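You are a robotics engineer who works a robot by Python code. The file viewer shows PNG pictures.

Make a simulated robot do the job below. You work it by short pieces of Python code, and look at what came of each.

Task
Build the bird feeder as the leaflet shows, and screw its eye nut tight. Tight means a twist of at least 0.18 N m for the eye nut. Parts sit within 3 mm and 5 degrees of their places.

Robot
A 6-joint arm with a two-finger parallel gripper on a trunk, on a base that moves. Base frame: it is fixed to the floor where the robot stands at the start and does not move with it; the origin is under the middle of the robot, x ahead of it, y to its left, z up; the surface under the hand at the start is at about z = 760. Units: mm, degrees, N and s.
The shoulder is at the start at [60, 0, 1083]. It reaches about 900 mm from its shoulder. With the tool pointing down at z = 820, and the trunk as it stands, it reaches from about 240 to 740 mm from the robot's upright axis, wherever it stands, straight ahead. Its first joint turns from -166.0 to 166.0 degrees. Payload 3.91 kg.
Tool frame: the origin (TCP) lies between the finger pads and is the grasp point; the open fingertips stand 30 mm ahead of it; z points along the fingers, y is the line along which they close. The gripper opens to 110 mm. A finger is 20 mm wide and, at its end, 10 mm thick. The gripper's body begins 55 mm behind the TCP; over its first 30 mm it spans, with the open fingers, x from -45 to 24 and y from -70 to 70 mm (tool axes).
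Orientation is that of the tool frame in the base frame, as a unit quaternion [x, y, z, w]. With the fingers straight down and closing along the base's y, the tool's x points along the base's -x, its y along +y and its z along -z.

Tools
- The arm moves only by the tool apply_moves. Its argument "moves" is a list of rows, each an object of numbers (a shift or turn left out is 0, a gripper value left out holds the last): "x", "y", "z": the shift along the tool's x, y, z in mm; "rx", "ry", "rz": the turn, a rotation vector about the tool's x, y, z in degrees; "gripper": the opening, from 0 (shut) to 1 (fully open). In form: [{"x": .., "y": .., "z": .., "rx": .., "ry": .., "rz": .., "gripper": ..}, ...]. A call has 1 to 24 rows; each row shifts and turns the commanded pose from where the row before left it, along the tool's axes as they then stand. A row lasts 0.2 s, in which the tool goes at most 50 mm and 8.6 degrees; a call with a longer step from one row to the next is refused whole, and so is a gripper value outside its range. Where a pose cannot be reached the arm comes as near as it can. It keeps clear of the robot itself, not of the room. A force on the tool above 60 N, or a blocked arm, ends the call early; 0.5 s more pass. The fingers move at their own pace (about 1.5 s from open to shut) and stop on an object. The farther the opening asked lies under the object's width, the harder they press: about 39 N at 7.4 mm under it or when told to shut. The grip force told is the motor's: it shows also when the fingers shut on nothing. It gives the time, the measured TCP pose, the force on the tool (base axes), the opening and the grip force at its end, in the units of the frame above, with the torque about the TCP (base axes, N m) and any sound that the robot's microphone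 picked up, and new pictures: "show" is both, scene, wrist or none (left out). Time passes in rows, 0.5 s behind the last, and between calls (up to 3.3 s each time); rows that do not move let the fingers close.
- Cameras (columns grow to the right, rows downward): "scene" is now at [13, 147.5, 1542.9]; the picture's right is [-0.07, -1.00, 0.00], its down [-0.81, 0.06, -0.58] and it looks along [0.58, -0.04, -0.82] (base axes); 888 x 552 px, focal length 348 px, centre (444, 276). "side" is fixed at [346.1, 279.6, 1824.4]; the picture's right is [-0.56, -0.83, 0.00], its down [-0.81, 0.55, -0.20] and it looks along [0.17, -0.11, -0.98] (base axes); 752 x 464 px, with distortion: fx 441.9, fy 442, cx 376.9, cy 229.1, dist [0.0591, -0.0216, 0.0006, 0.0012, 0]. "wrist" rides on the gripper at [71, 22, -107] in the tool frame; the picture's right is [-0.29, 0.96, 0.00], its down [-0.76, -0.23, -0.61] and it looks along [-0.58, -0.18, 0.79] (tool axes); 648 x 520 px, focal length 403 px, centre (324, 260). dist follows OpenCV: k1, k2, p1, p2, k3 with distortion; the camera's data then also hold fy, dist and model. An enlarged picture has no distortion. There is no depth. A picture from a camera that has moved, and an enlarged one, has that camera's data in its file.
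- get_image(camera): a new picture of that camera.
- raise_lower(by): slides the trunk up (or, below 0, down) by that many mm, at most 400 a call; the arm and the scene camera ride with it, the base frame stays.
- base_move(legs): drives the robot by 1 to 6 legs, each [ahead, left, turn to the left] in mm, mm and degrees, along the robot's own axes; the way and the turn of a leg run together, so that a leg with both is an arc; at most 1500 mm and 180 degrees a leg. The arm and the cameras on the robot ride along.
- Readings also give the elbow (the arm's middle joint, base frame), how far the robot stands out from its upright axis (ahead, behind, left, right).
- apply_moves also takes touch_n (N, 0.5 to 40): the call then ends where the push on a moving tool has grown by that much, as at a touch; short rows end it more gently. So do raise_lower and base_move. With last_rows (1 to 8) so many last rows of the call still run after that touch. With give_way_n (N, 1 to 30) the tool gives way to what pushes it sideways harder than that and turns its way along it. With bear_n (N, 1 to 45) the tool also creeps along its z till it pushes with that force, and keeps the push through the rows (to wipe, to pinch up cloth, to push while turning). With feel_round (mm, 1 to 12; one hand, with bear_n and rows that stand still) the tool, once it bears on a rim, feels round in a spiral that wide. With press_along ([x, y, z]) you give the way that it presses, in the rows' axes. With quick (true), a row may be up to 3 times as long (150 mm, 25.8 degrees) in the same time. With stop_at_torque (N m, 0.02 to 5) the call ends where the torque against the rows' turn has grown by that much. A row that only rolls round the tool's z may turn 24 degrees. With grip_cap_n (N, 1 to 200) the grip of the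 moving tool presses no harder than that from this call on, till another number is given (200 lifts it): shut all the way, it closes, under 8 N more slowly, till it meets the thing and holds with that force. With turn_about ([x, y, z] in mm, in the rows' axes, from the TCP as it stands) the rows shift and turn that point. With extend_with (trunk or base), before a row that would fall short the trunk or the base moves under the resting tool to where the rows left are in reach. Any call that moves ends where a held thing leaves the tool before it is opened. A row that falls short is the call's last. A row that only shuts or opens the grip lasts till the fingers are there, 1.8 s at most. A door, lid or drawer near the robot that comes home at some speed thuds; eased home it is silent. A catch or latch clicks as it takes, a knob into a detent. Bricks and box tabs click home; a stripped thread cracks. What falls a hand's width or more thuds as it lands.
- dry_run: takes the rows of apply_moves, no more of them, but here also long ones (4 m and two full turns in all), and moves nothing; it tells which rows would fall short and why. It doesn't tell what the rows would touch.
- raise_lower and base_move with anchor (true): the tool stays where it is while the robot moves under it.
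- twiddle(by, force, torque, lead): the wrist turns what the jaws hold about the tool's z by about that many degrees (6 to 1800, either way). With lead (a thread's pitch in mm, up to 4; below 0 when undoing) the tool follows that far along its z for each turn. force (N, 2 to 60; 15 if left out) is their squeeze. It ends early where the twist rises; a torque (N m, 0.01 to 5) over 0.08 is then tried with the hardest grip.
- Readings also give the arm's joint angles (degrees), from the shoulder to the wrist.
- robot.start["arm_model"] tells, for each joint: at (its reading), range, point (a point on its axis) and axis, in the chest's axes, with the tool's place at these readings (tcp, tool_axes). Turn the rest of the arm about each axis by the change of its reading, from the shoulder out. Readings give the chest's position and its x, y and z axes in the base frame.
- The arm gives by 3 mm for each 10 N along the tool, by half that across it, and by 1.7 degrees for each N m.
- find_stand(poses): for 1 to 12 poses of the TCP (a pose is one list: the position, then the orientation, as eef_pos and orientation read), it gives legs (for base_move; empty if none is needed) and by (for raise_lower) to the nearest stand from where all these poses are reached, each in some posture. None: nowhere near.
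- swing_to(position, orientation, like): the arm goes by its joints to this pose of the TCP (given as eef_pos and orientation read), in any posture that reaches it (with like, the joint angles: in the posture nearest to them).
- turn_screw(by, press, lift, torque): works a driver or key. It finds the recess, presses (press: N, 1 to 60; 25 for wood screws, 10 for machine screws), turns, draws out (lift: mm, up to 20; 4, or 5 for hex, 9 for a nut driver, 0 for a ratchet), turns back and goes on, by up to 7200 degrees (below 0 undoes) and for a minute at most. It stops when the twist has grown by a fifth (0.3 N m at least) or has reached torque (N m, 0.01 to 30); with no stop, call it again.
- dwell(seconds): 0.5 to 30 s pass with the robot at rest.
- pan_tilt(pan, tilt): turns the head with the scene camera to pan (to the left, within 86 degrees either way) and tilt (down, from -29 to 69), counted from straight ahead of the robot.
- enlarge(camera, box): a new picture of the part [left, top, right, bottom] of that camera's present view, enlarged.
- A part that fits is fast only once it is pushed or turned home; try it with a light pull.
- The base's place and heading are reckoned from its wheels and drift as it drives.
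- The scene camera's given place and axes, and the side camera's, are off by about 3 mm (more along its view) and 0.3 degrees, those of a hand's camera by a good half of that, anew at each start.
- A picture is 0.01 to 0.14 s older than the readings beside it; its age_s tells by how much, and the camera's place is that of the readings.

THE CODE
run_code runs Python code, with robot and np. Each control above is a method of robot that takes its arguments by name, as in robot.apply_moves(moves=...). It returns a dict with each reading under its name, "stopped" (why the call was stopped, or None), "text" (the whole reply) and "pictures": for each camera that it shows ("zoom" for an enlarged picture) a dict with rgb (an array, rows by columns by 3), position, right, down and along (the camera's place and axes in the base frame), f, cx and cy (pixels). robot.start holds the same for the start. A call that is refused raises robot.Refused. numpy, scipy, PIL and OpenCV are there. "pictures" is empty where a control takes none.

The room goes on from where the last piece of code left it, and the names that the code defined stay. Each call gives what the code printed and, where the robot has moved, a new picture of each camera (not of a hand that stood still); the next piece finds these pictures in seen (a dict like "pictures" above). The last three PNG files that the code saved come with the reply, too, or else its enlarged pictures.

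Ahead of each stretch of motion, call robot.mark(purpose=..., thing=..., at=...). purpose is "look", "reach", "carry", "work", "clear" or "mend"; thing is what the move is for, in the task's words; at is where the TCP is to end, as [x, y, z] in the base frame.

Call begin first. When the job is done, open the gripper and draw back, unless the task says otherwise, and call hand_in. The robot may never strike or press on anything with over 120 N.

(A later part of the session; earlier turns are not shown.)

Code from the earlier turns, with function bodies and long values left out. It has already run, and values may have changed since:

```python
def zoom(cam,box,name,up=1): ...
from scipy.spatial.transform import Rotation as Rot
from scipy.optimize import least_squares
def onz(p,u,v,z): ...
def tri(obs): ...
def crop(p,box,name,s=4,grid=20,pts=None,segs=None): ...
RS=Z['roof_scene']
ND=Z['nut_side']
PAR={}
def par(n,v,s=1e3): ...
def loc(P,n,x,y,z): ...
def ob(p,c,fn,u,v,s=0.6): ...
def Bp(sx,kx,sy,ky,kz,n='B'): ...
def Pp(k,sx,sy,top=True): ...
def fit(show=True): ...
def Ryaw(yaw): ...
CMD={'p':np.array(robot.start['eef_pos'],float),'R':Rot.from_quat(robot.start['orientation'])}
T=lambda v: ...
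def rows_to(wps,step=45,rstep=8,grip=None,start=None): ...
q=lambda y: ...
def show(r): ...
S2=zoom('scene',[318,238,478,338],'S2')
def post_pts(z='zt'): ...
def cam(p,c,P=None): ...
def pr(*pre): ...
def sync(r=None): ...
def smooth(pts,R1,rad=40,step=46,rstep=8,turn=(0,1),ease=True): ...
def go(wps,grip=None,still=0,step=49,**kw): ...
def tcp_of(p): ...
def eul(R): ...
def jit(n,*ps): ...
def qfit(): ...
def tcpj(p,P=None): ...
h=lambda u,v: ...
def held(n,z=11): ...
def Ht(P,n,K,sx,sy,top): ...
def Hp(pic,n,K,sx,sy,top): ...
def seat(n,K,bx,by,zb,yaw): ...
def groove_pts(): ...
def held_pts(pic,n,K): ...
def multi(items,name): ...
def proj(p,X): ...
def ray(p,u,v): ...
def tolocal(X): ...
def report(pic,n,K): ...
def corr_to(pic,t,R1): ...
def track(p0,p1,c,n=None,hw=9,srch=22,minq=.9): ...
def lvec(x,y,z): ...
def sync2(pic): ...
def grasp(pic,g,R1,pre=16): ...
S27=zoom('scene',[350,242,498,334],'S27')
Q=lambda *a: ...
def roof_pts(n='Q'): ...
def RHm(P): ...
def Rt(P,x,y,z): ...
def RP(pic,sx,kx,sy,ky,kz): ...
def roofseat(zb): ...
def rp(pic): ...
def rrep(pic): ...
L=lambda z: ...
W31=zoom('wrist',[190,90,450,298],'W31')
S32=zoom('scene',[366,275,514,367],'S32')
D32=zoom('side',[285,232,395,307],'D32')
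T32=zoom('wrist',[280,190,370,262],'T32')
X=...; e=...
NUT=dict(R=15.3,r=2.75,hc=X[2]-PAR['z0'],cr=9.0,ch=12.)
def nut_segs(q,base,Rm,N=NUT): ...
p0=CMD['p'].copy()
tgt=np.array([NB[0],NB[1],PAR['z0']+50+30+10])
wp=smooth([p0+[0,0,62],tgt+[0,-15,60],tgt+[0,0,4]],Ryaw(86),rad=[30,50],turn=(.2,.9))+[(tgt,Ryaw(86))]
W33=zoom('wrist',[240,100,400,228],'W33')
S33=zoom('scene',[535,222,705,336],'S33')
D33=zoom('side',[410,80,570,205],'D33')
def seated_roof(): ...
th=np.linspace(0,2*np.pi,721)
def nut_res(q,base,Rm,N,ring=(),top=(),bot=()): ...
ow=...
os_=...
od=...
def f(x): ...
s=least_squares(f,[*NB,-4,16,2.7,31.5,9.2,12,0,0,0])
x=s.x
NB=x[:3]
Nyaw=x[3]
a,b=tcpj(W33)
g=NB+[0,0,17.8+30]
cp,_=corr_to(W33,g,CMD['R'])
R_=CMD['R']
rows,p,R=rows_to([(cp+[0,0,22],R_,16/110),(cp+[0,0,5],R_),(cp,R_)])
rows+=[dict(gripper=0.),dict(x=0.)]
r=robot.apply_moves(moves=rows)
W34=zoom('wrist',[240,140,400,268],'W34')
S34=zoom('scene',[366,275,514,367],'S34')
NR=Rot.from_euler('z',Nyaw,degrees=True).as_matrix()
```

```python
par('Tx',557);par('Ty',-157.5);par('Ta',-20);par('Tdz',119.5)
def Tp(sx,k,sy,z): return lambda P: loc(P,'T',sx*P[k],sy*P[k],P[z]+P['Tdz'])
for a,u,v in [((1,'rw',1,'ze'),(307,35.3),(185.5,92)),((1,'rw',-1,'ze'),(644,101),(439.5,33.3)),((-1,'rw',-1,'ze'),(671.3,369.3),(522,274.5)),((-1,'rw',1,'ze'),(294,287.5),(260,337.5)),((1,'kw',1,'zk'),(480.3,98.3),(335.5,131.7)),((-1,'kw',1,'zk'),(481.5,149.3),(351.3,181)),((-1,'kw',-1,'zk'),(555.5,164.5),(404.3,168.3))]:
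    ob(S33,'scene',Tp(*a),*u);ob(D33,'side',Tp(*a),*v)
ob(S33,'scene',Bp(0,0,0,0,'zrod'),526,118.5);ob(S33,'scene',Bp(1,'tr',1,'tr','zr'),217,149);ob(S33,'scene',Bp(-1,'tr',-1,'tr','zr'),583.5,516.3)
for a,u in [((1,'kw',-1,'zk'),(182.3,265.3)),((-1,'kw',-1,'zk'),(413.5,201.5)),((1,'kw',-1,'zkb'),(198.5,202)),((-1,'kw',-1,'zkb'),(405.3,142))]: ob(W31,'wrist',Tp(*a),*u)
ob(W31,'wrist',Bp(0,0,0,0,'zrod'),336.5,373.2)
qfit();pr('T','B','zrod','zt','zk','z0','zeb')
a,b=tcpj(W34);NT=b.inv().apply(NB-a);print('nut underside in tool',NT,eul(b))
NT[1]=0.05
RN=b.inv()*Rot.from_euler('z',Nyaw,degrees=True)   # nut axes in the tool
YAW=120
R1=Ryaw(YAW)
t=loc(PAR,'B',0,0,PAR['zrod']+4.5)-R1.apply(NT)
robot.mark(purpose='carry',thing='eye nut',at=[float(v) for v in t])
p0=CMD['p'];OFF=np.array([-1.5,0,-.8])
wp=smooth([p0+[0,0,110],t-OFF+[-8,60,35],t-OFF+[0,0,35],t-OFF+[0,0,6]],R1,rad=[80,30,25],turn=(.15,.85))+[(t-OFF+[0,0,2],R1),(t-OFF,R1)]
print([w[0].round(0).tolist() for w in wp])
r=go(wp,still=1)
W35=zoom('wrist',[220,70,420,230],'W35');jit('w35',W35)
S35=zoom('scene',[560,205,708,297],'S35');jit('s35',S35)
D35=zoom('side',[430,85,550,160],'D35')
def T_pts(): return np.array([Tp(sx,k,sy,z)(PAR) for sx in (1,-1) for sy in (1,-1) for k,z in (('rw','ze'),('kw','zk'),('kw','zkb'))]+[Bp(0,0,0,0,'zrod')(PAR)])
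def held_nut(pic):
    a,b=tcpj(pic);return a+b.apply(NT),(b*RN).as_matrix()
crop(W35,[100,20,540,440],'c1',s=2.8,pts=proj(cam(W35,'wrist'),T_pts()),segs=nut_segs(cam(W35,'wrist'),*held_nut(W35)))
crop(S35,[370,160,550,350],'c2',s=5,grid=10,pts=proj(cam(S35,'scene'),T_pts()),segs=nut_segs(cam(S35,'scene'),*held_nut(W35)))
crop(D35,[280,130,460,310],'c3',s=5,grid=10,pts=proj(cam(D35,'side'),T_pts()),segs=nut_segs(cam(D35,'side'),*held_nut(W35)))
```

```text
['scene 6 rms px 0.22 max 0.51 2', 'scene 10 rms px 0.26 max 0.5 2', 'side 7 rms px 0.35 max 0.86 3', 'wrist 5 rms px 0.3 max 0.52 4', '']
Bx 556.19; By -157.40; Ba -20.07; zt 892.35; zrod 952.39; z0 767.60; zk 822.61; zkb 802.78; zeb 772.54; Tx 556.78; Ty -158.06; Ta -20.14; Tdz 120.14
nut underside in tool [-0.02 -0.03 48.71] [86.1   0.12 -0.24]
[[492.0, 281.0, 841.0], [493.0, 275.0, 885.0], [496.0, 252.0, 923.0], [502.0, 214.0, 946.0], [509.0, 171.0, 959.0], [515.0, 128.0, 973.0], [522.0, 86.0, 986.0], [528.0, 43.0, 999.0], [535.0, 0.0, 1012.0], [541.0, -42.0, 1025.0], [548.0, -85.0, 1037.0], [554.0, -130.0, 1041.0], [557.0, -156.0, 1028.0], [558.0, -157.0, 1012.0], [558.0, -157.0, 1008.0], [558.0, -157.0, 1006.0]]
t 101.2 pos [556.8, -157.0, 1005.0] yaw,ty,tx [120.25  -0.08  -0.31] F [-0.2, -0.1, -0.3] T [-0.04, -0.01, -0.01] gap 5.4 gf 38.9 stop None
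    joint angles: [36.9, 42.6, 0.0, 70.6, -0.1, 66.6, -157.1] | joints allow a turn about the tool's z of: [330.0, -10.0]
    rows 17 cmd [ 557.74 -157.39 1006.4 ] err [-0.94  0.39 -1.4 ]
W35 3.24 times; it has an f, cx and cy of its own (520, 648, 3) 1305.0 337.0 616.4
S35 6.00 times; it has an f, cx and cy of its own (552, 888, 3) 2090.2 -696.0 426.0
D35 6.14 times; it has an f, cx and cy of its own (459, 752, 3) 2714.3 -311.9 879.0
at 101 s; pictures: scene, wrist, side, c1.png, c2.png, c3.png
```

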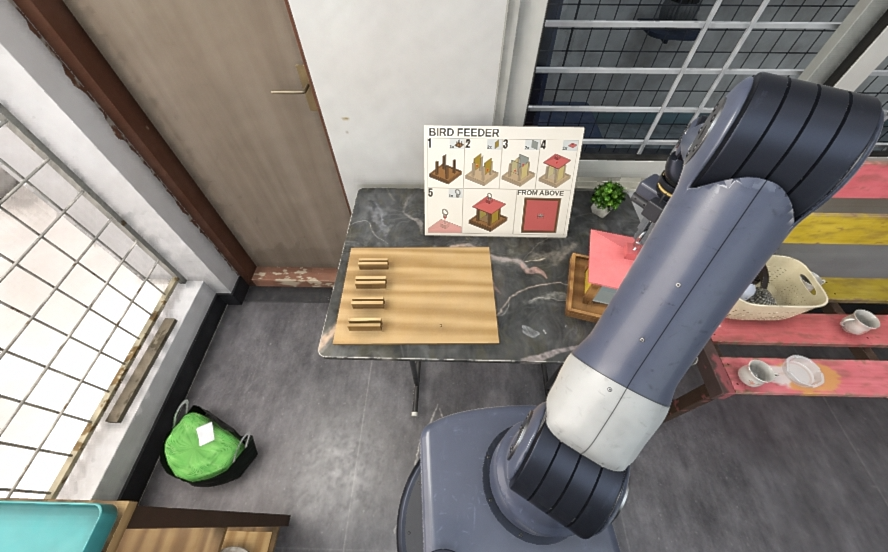

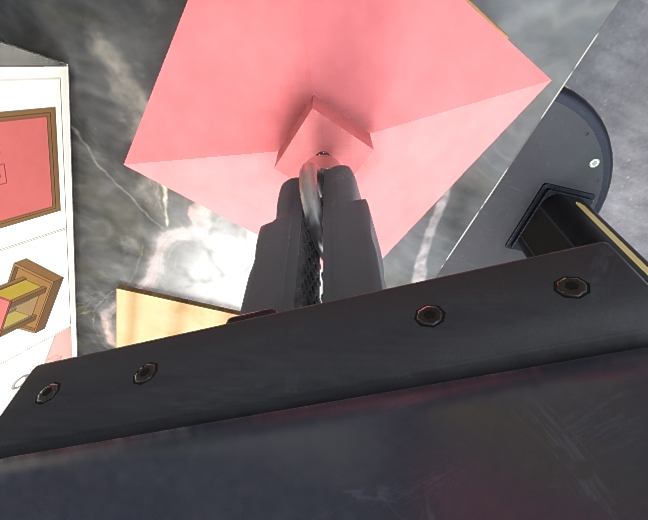

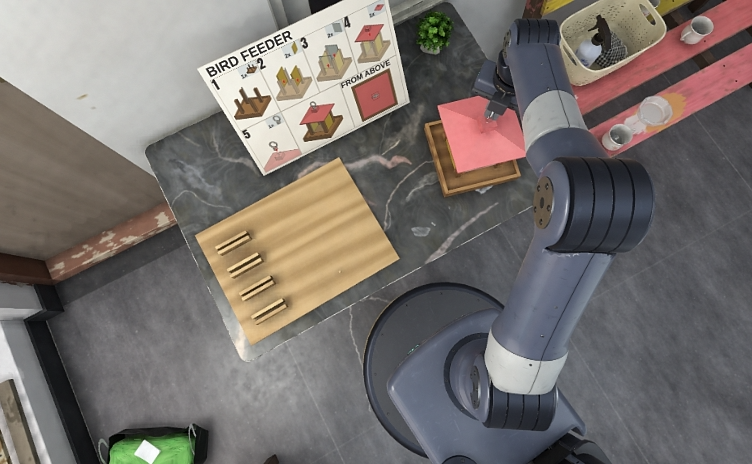

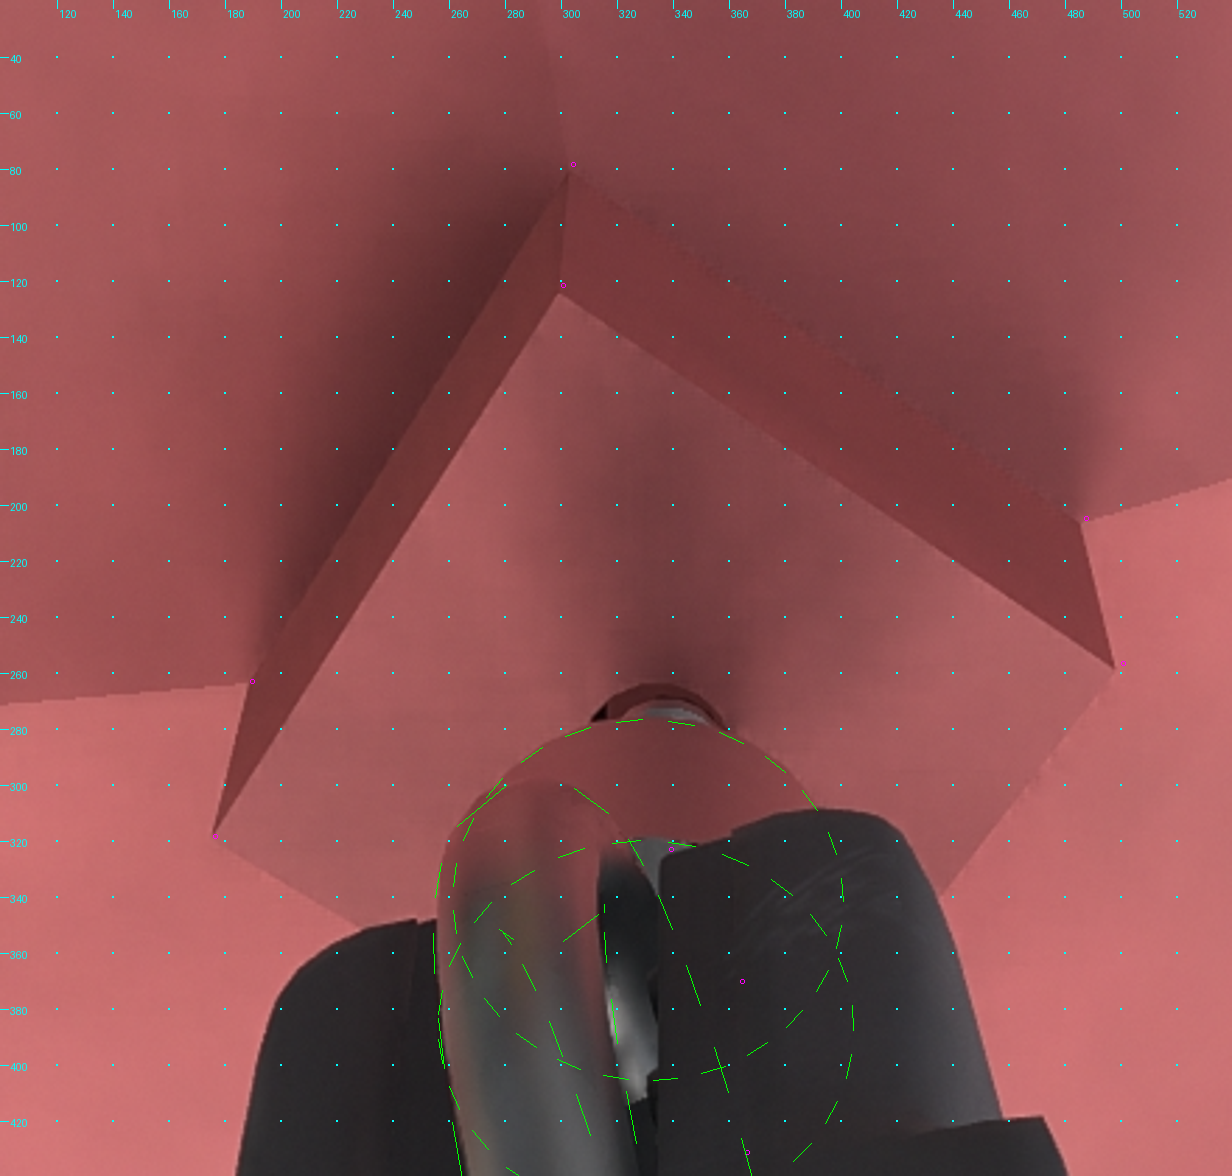

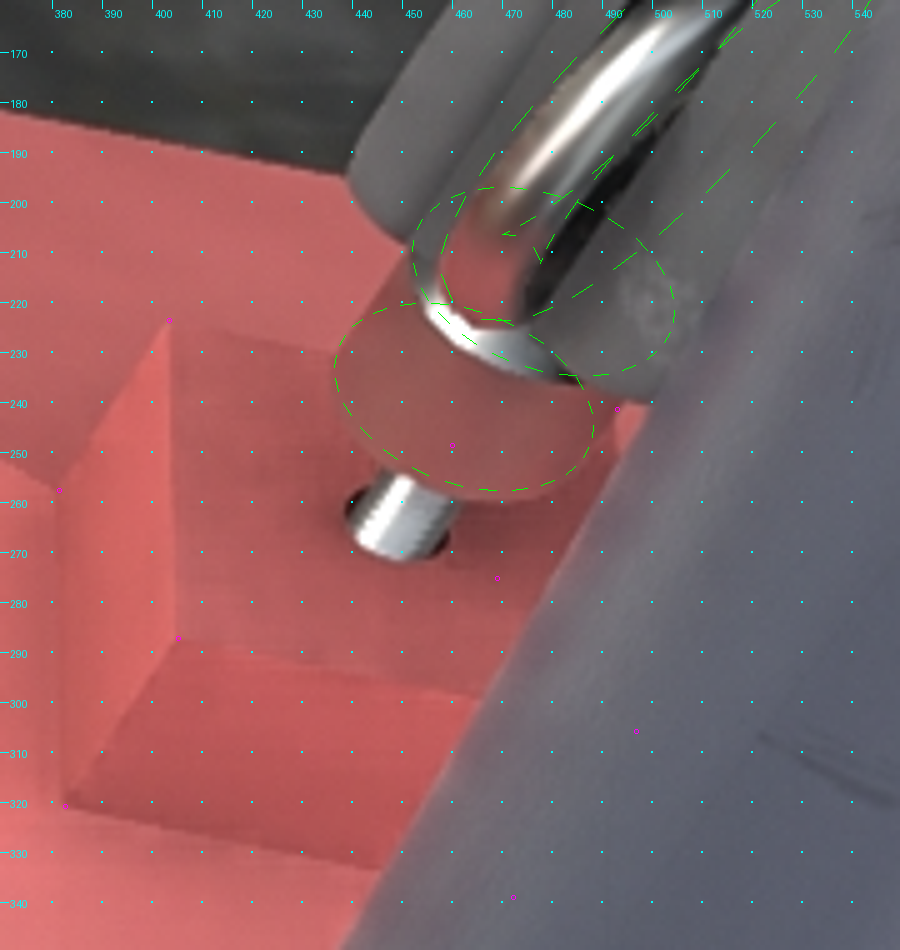

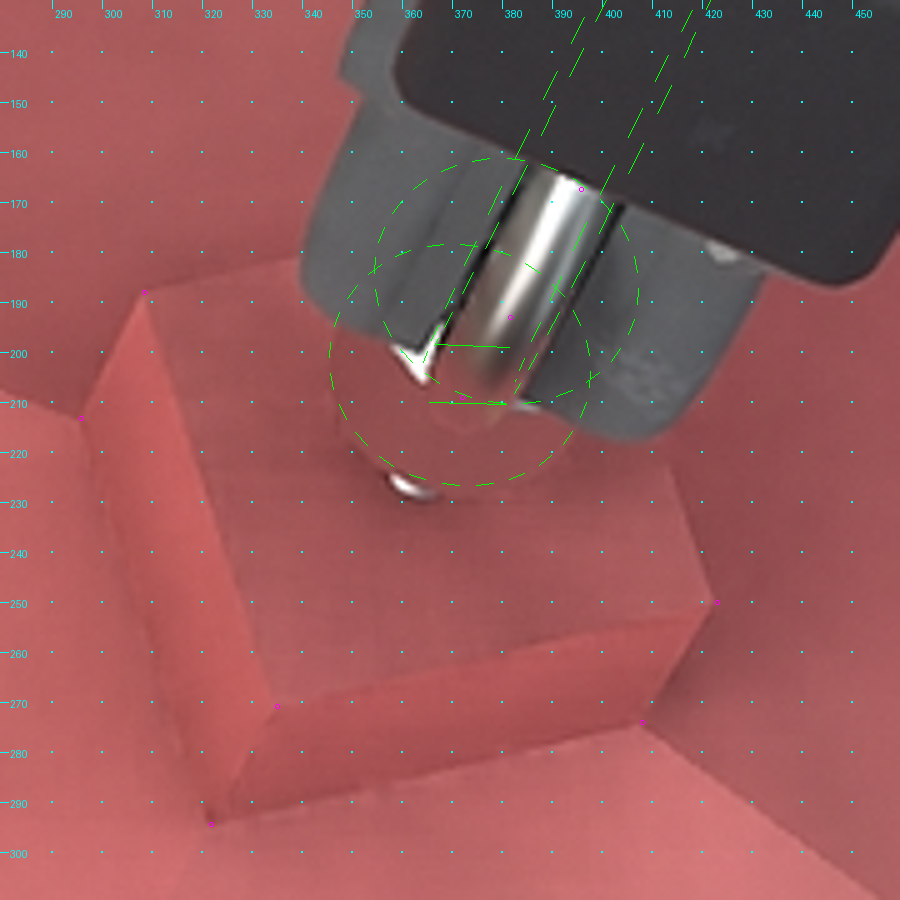

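```python
for a,u in [((1,'kw',-1,'zk'),(299,124)),((-1,'kw',-1,'zk'),(498,258.5)),((1,'kw',1,'zk'),(175,319.5)),((1,'kw',-1,'zkb'),(303,80.5)),((-1,'kw',-1,'zkb'),(485.3,206)),((1,'kw',1,'zkb'),(188.3,263.3))]: ob(W35,'wrist',Tp(*a),*u)
W35b=robot.get_image(camera='wrist')['pictures']['wrist'];jit('w35',W35b)
ob(W35b,'wrist',Tp(1,'rw',1,'ze'),123,163.5,1);ob(W35b,'wrist',Tp(-1,'rw',-1,'ze'),551,80,1)
qfit()
nb,nr=held_nut(W35);a,b=tcpj(W35)
print('nut - rod',nb-Bp(0,0,0,0,'zrod')(PAR),'axis',nr[:,2]*57.3,a,eul(b),a-CMD['p'])
zoom('scene',[405,302,479,348],'dot')
crop(S35,[370,160,550,350],'c2',s=5,grid=10,pts=proj(cam(S35,'scene'),T_pts()),segs=nut_segs(cam(S35,'scene'),*held_nut(W35)))
```

```text
['side 7 rms px 0.34 max 0.82 3', 'wrist 5 rms px 0.31 max 0.5 4', 'wrist 6 rms px 0.26 max 0.54 5', 'wrist 2 rms px 0.56 max 0.92 0', '']
nut - rod [0.71 0.53 4.86] axis [-0.02  0.03 57.3 ] [ 556.91 -156.57 1005.95] [120.19  -0.05  -0.3 ] [-0.83  0.82 -0.44]
dot 12.00 times; it has an f, cx and cy of its own (552, 888, 3) 4180.5 468.0 -312.0
at 101 s; pictures: dot.png, c2.png
```

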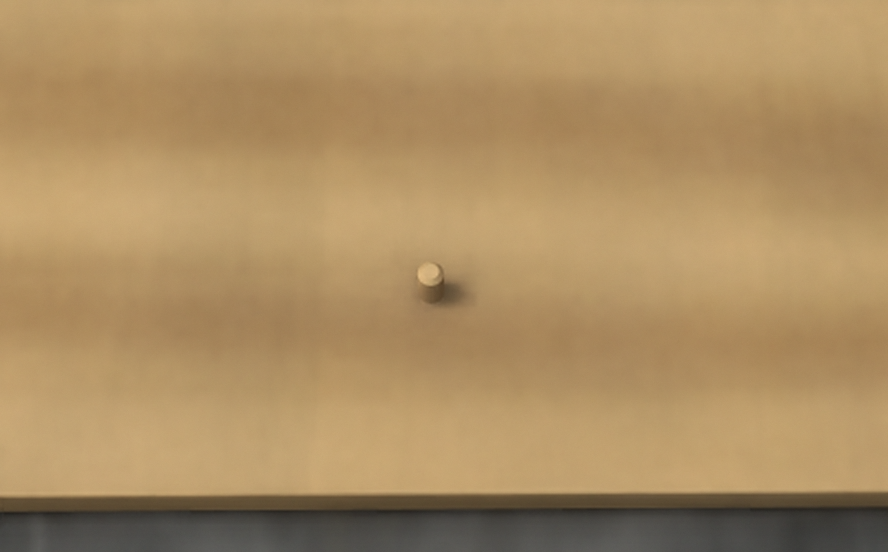

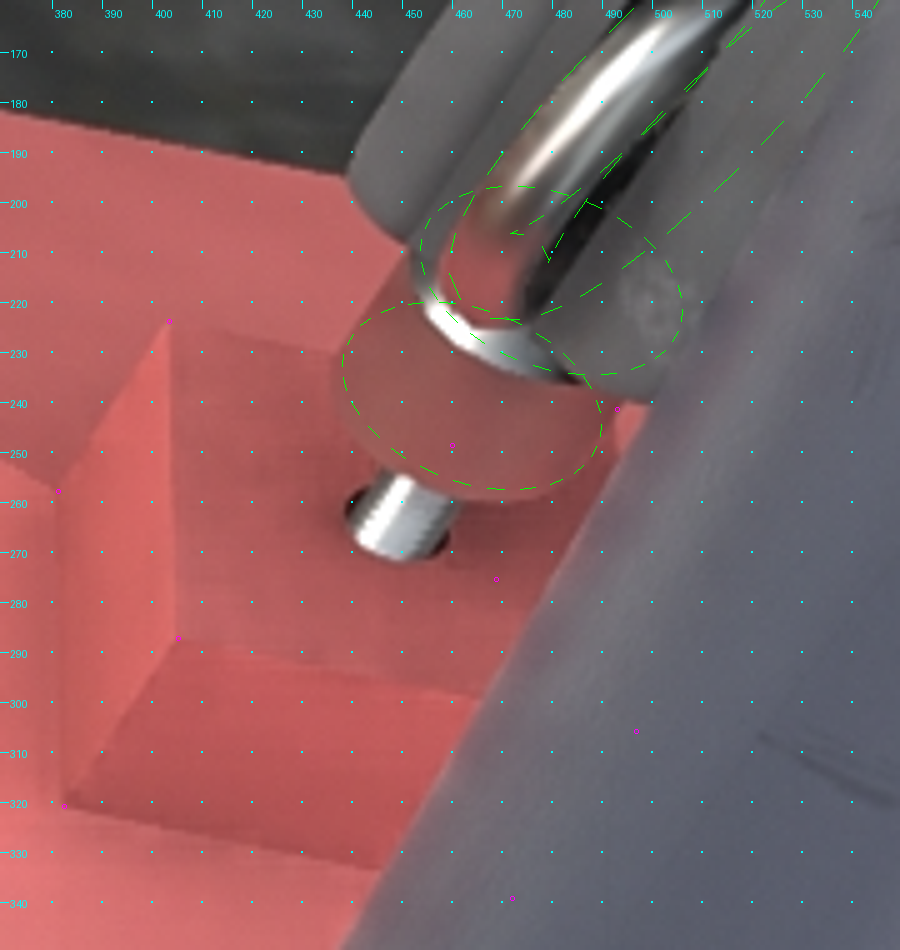

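```python
ow=dict(bot=[(330,275.5),(360,282),(385,301),(300,281)],top=[(332,318.5)],ring=[(295,297.7),(255,350),(258,400)])
os_=dict(bot=[(458,258),(472,260)],top=[(451.5,213),(455,223),(462,229.5),(473,234.3),(484,236.3)])
od=dict(bot=[(358,224),(366,228)],top=[(364,206.5),(358,199),(385,212)],ring=[(372,216)])
def f(x): return np.r_[nut_res(cam(W35,'wrist'),x,nr,NUT,**ow)/.15,nut_res(cam(S35,'scene'),x,nr,NUT,**os_)/.25,nut_res(cam(D35,'side'),x,nr,NUT,**od)/.25]
s=least_squares(f,nb);d=s.x-Bp(0,0,0,0,'zrod')(PAR);print(d,np.abs(s.fun).max())
assert np.hypot(*d[:2])<1.5
p0=CMD['p'].copy();R_=CMD['R']
L=lambda z:p0+[-d[0]*.8,-d[1]*.8,-d[2]+z]
robot.mark(purpose='carry',thing='eye nut',at=[556.2,-157.4,999.])
r=go([(L(1.5),R_),(L(0),R_),(L(-1),R_),(L(-2),R_),(L(-3),R_),(L(-4),R_),(L(-5),R_),(L(-6),R_)],touch_n=4)
def look_nut(k):
    Wp=zoom('wrist',[220,70,420,230],'W');jit(f'w{k}',Wp)
    Sp=zoom('scene',[560,205,708,297],'S');Dp=zoom('side',[430,85,550,160],'D')
    crop(Wp,[100,20,540,440],'c1',s=2.2,pts=proj(cam(Wp,'wrist'),T_pts()))
    crop(Sp,[370,160,550,350],'c2',s=5,grid=10,pts=proj(cam(Sp,'scene'),T_pts()))
    crop(Dp,[280,130,460,310],'c3',s=5,grid=10,pts=proj(cam(Dp,'side'),T_pts()))
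    print(tcp_of(Wp)[0],eul(tcp_of(Wp)[1]))
    return Wp,Sp,Dp
W36,S36,D36=look_nut(36)
```

```text
[0.69 0.93 3.63] 1.0314825112909887
t 103.3 pos [555.6, -157.1, 997.2] yaw,ty,tx [120.25  -0.08  -0.31] F [0.6, 1.5, -0.6] T [-0.04, 0.01, -0.03] gap 5.4 gf 39.0 stop stopped in row 8: the force on the tool changed by as much as was asked; the commanded pose now lies on the row's line, as far along as the tool got
    joint angles: [37.0, 43.2, 0.0, 71.1, 0.0, 65.5, -157.2] | joints allow a turn about the tool's z of: [330.0, -10.0] | stopped in row 8: the force on the tool changed by as much as was asked; the commanded pose now lies on the row's line, as far along as the tool got
    rows 8 cmd [ 557.19 -158.14  996.77] err [-1.59  1.04  0.43]
W 3.24 times; it has an f, cx and cy of its own (520, 648, 3) 1305.0 337.0 616.4
S 6.00 times; it has an f, cx and cy of its own (552, 888, 3) 2090.2 -696.0 426.0
D 6.14 times; it has an f, cx and cy of its own (459, 752, 3) 2714.3 -311.9 879.0
[ 555.89 -157.19  997.19] [120.24  -0.07  -0.15]
at 103 s; pictures: scene, wrist, side, c1.png, c2.png, c3.png
```

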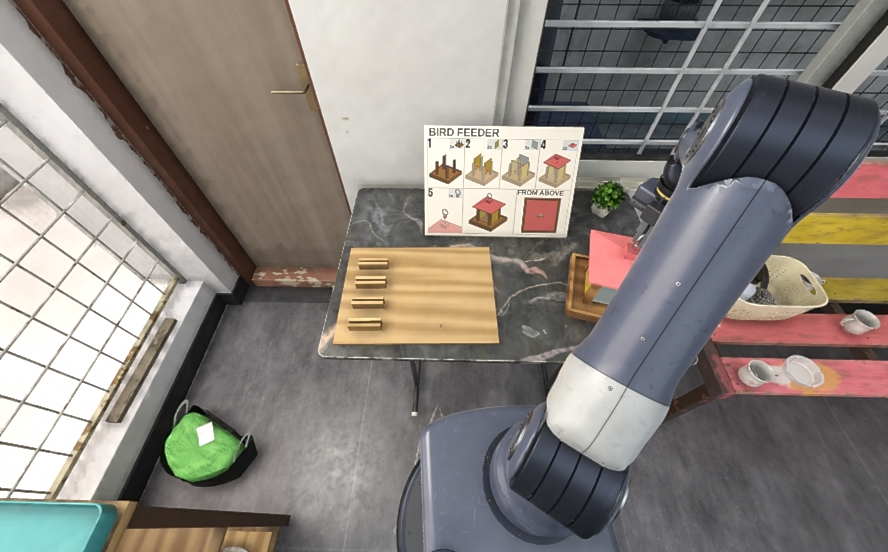

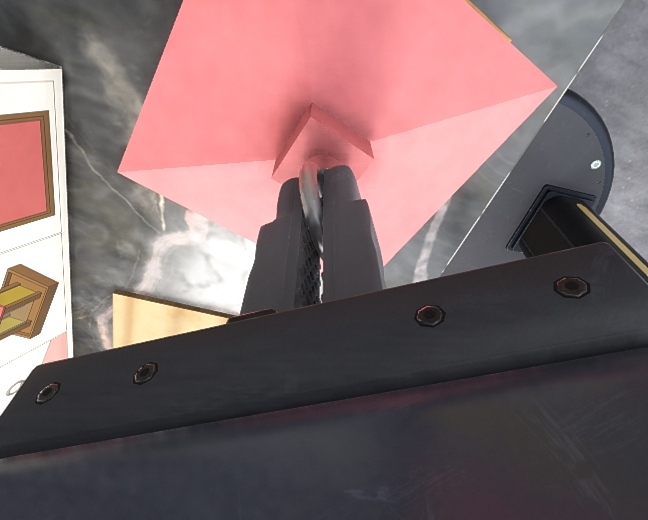

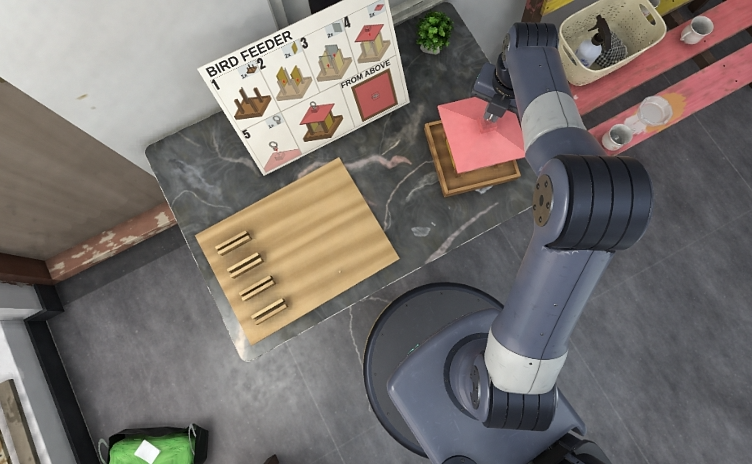

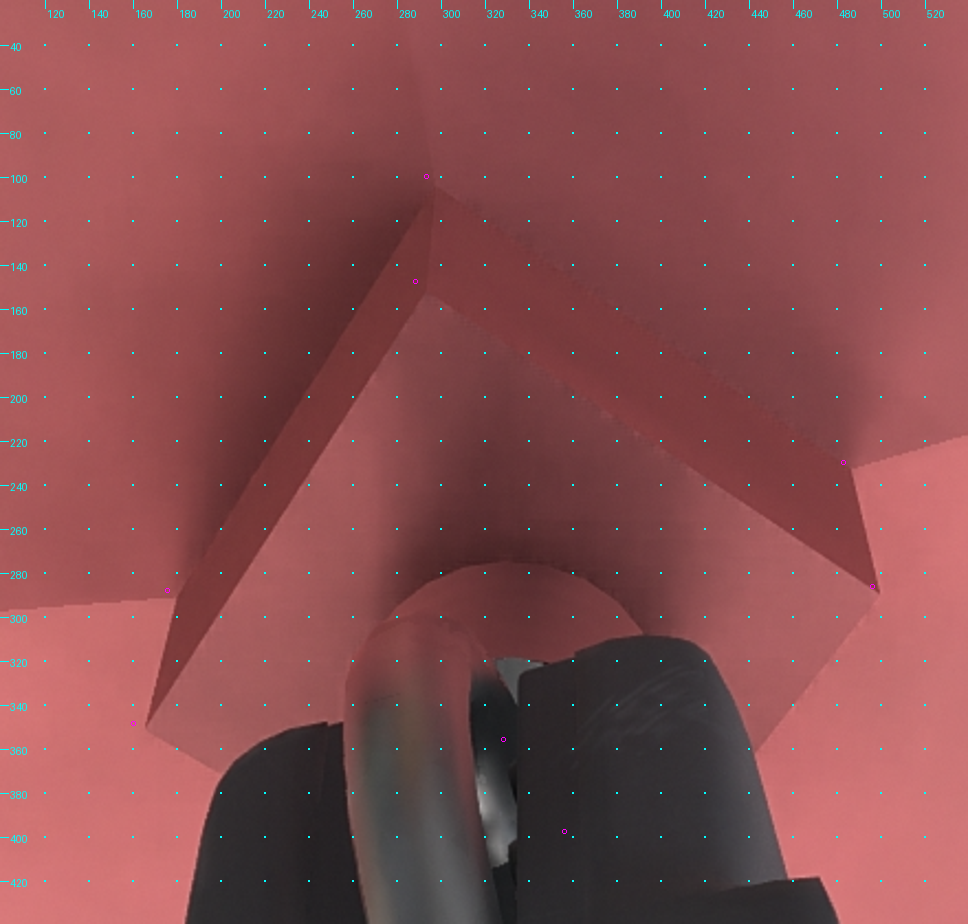

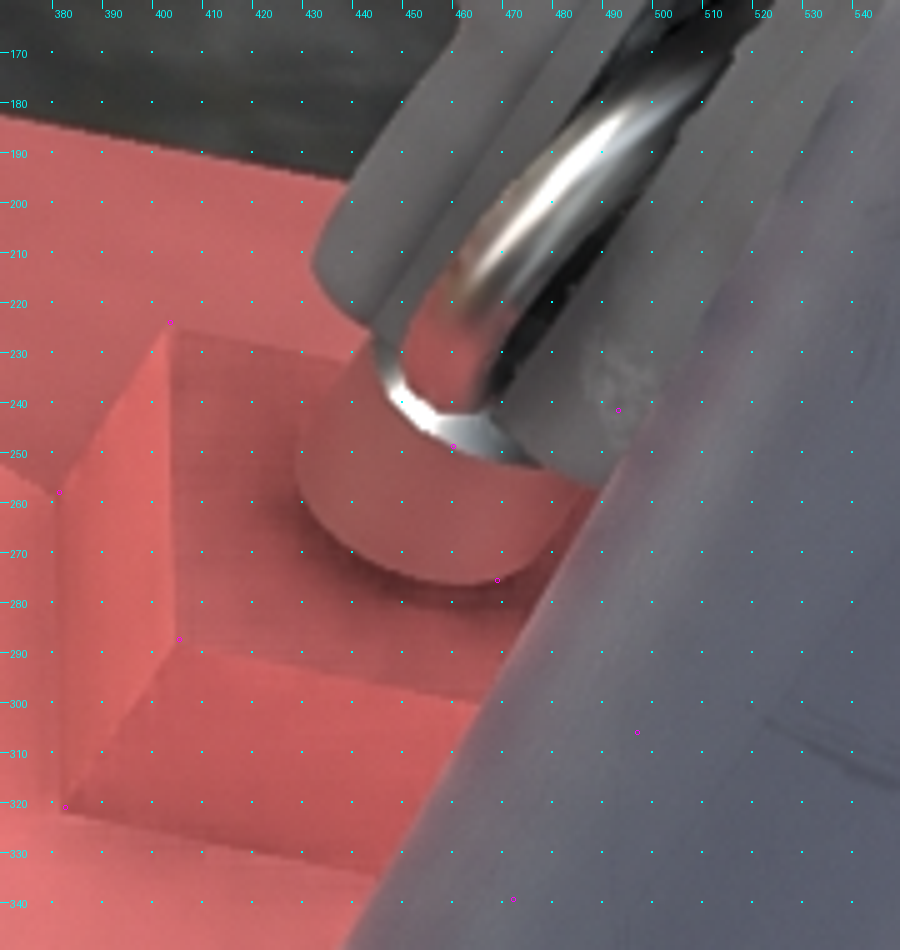

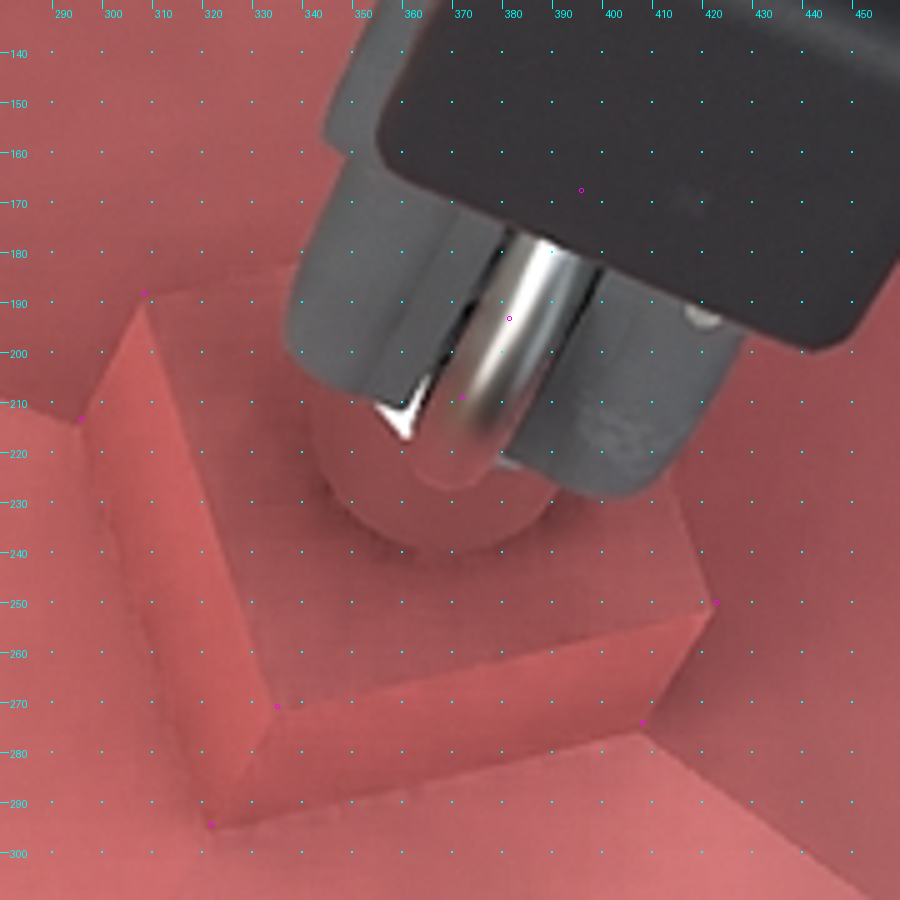

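```python
robot.mark(purpose='work',thing='eye nut',at=[556.2,-157.4,992.5])
r=robot.apply_moves(moves=[dict(rz=10.)]+[dict(rz=22.)]*14,bear_n=4,stop_at_torque=0.25);show(r)
W37,S37,D37=look_nut(37)
```

```text
t 107.0 pos [556.0, -156.9, 996.9] yaw,ty,tx [161.94   0.    -0.  ] F [-1.5, 0.5, 3.0] T [0.01, -0.05, 0.03] gap 5.4 gf 39.1 stop None
    joint angles: [37.0, 43.5, 0.0, 70.8, 0.0, 65.6, 161.0] | joints allow a turn about the tool's z of: [10.0, -330.0]
W 3.24 times; it has an f, cx and cy of its own (520, 648, 3) 1305.0 337.0 616.4
S 6.00 times; it has an f, cx and cy of its own (552, 888, 3) 2090.2 -696.0 426.0
D 6.14 times; it has an f, cx and cy of its own (459, 752, 3) 2714.3 -311.9 879.0
[ 557.08 -156.56  996.87] [161.86   0.03   0.05]
at 107 s; pictures: scene, wrist, side, c1.png, c2.png, c3.png
```

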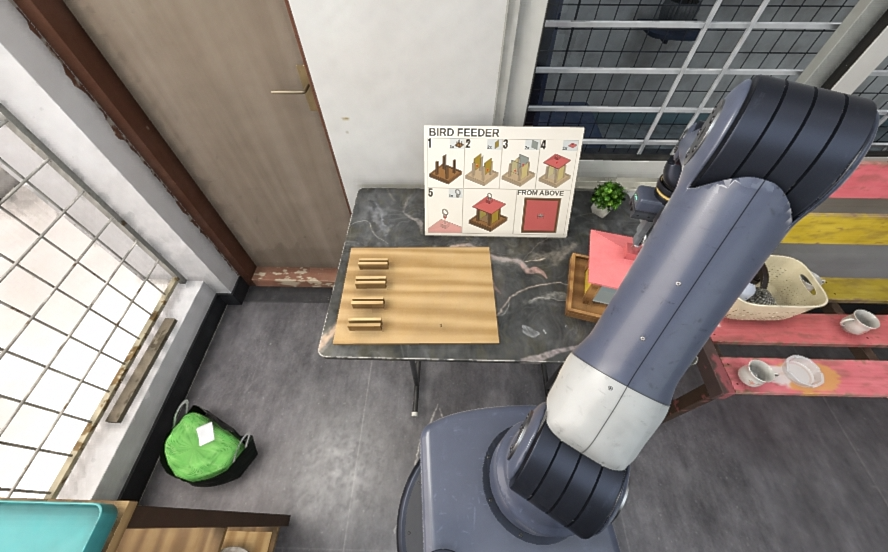

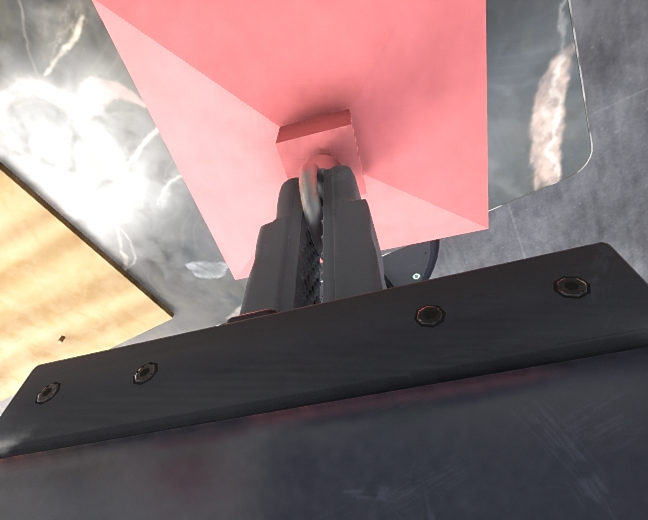

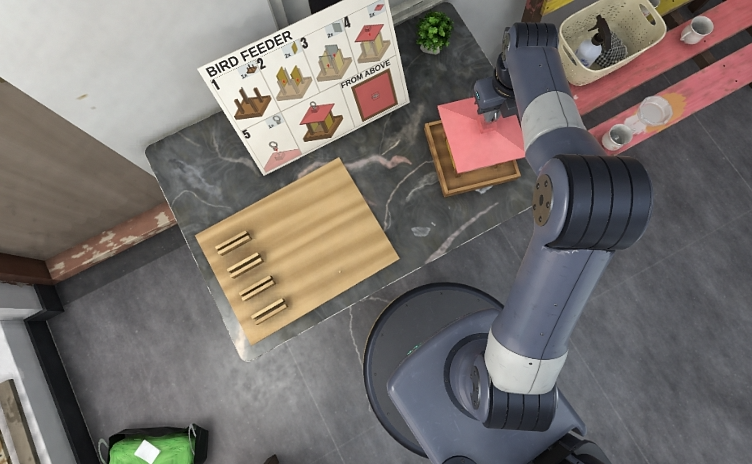

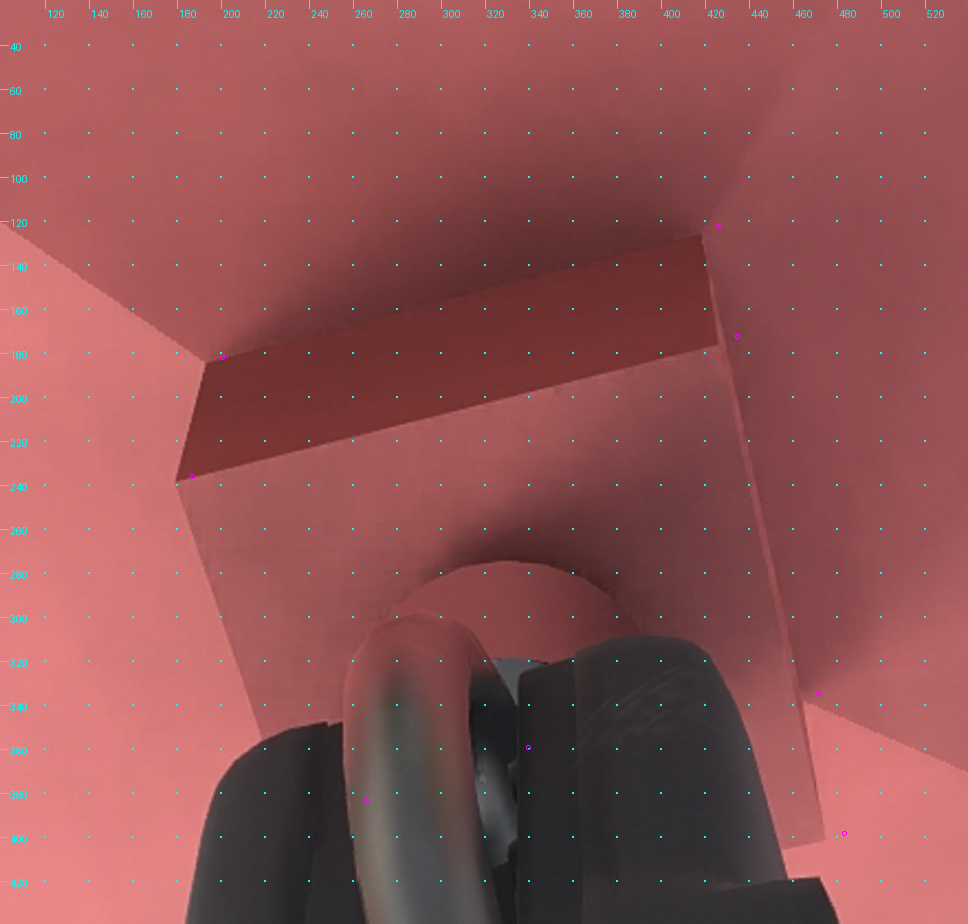

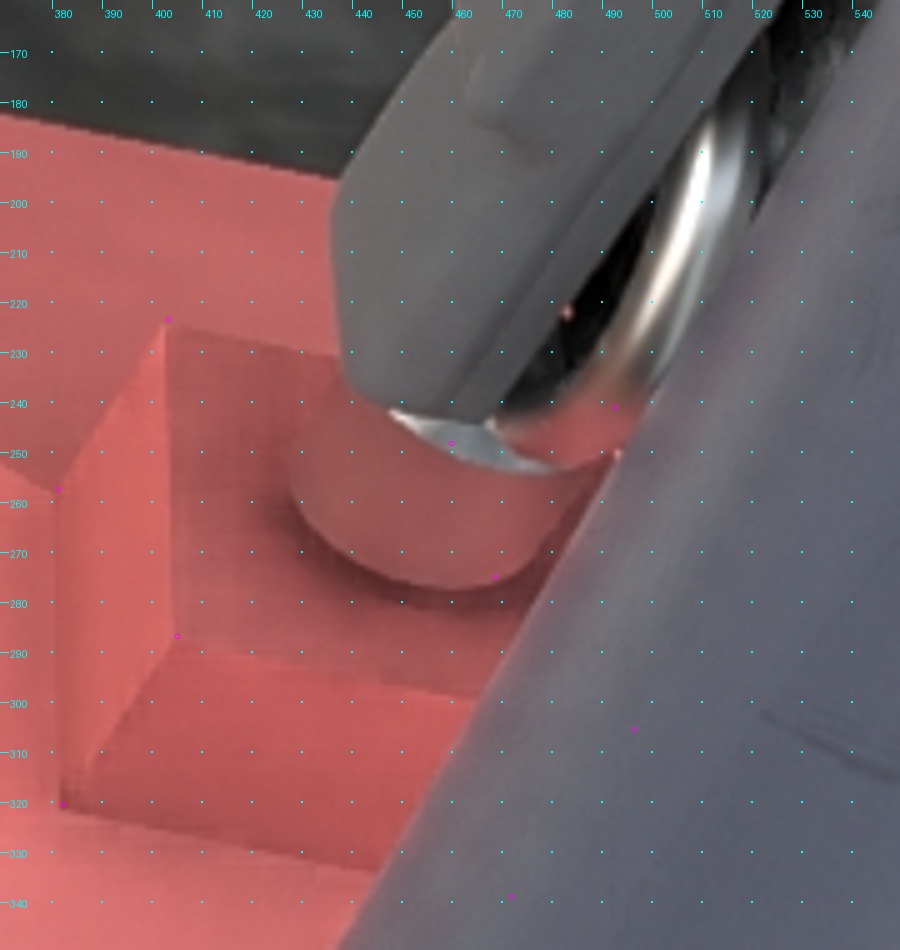

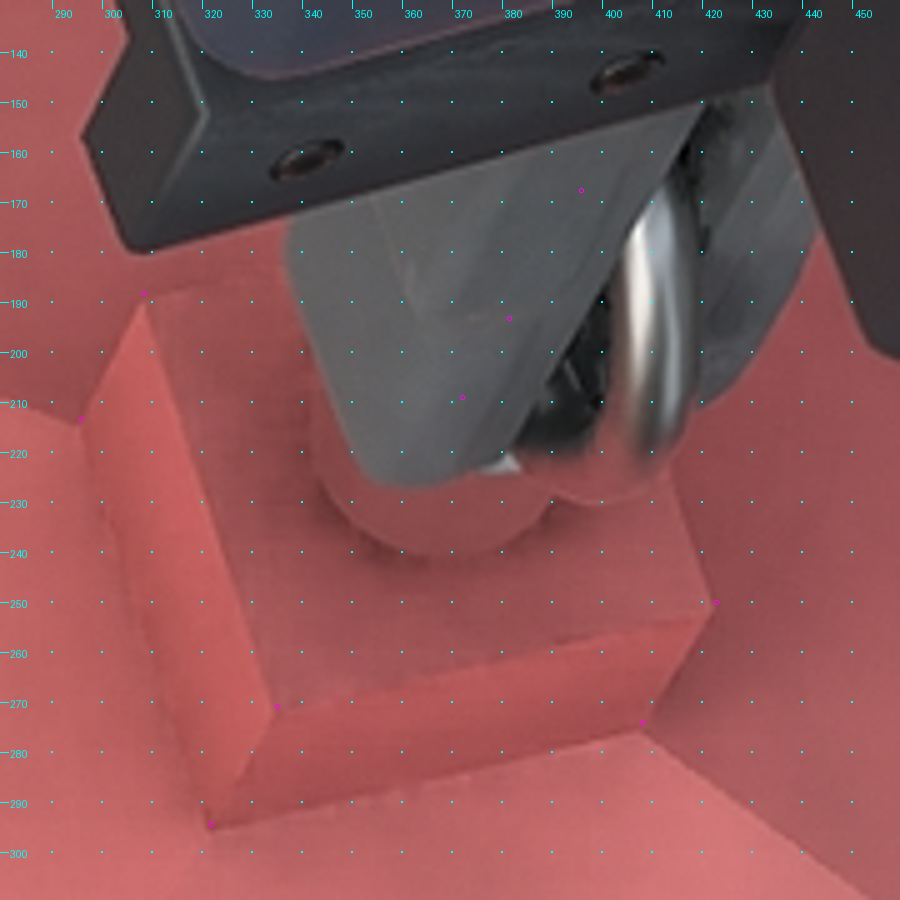

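```python
def regrip(dx=0.,dy=0.,dz=0.):
    rows=[dict(gripper=46/110)]+[dict(rz=-22.5)]*8
    if dx or dy or dz: rows=[dict(gripper=46/110),dict(rz=-8.,x=dx,y=dy,z=dz)]+[dict(rz=-21.5)]*8
    rows+=[dict(gripper=0.)]
    r=robot.apply_moves(moves=rows);show(r);return r
regrip()
W38,S38,D38=look_nut(38)
```

```text
t 111.4 pos [556.4, -157.0, 997.0] yaw,ty,tx [-17.95  -0.11  -0.02] F [0.0, 0.0, 4.0] T [0.03, -0.01, -0.02] gap 5.4 gf 38.3 stop None
    joint angles: [37.0, 43.4, 0.0, 70.9, 0.1, 65.5, -19.1] | joints allow a turn about the tool's z of: [190.0, -150.0]
W 3.24 times; it has an f, cx and cy of its own (520, 648, 3) 1305.0 337.0 616.4
S 6.00 times; it has an f, cx and cy of its own (552, 888, 3) 2090.2 -696.0 426.0
D 6.14 times; it has an f, cx and cy of its own (459, 752, 3) 2714.3 -311.9 879.0
[ 556.42 -157.58  996.99] [-18.02  -0.25  -0.03]
at 111 s; pictures: scene, wrist, side, c1.png, c2.png, c3.png
```

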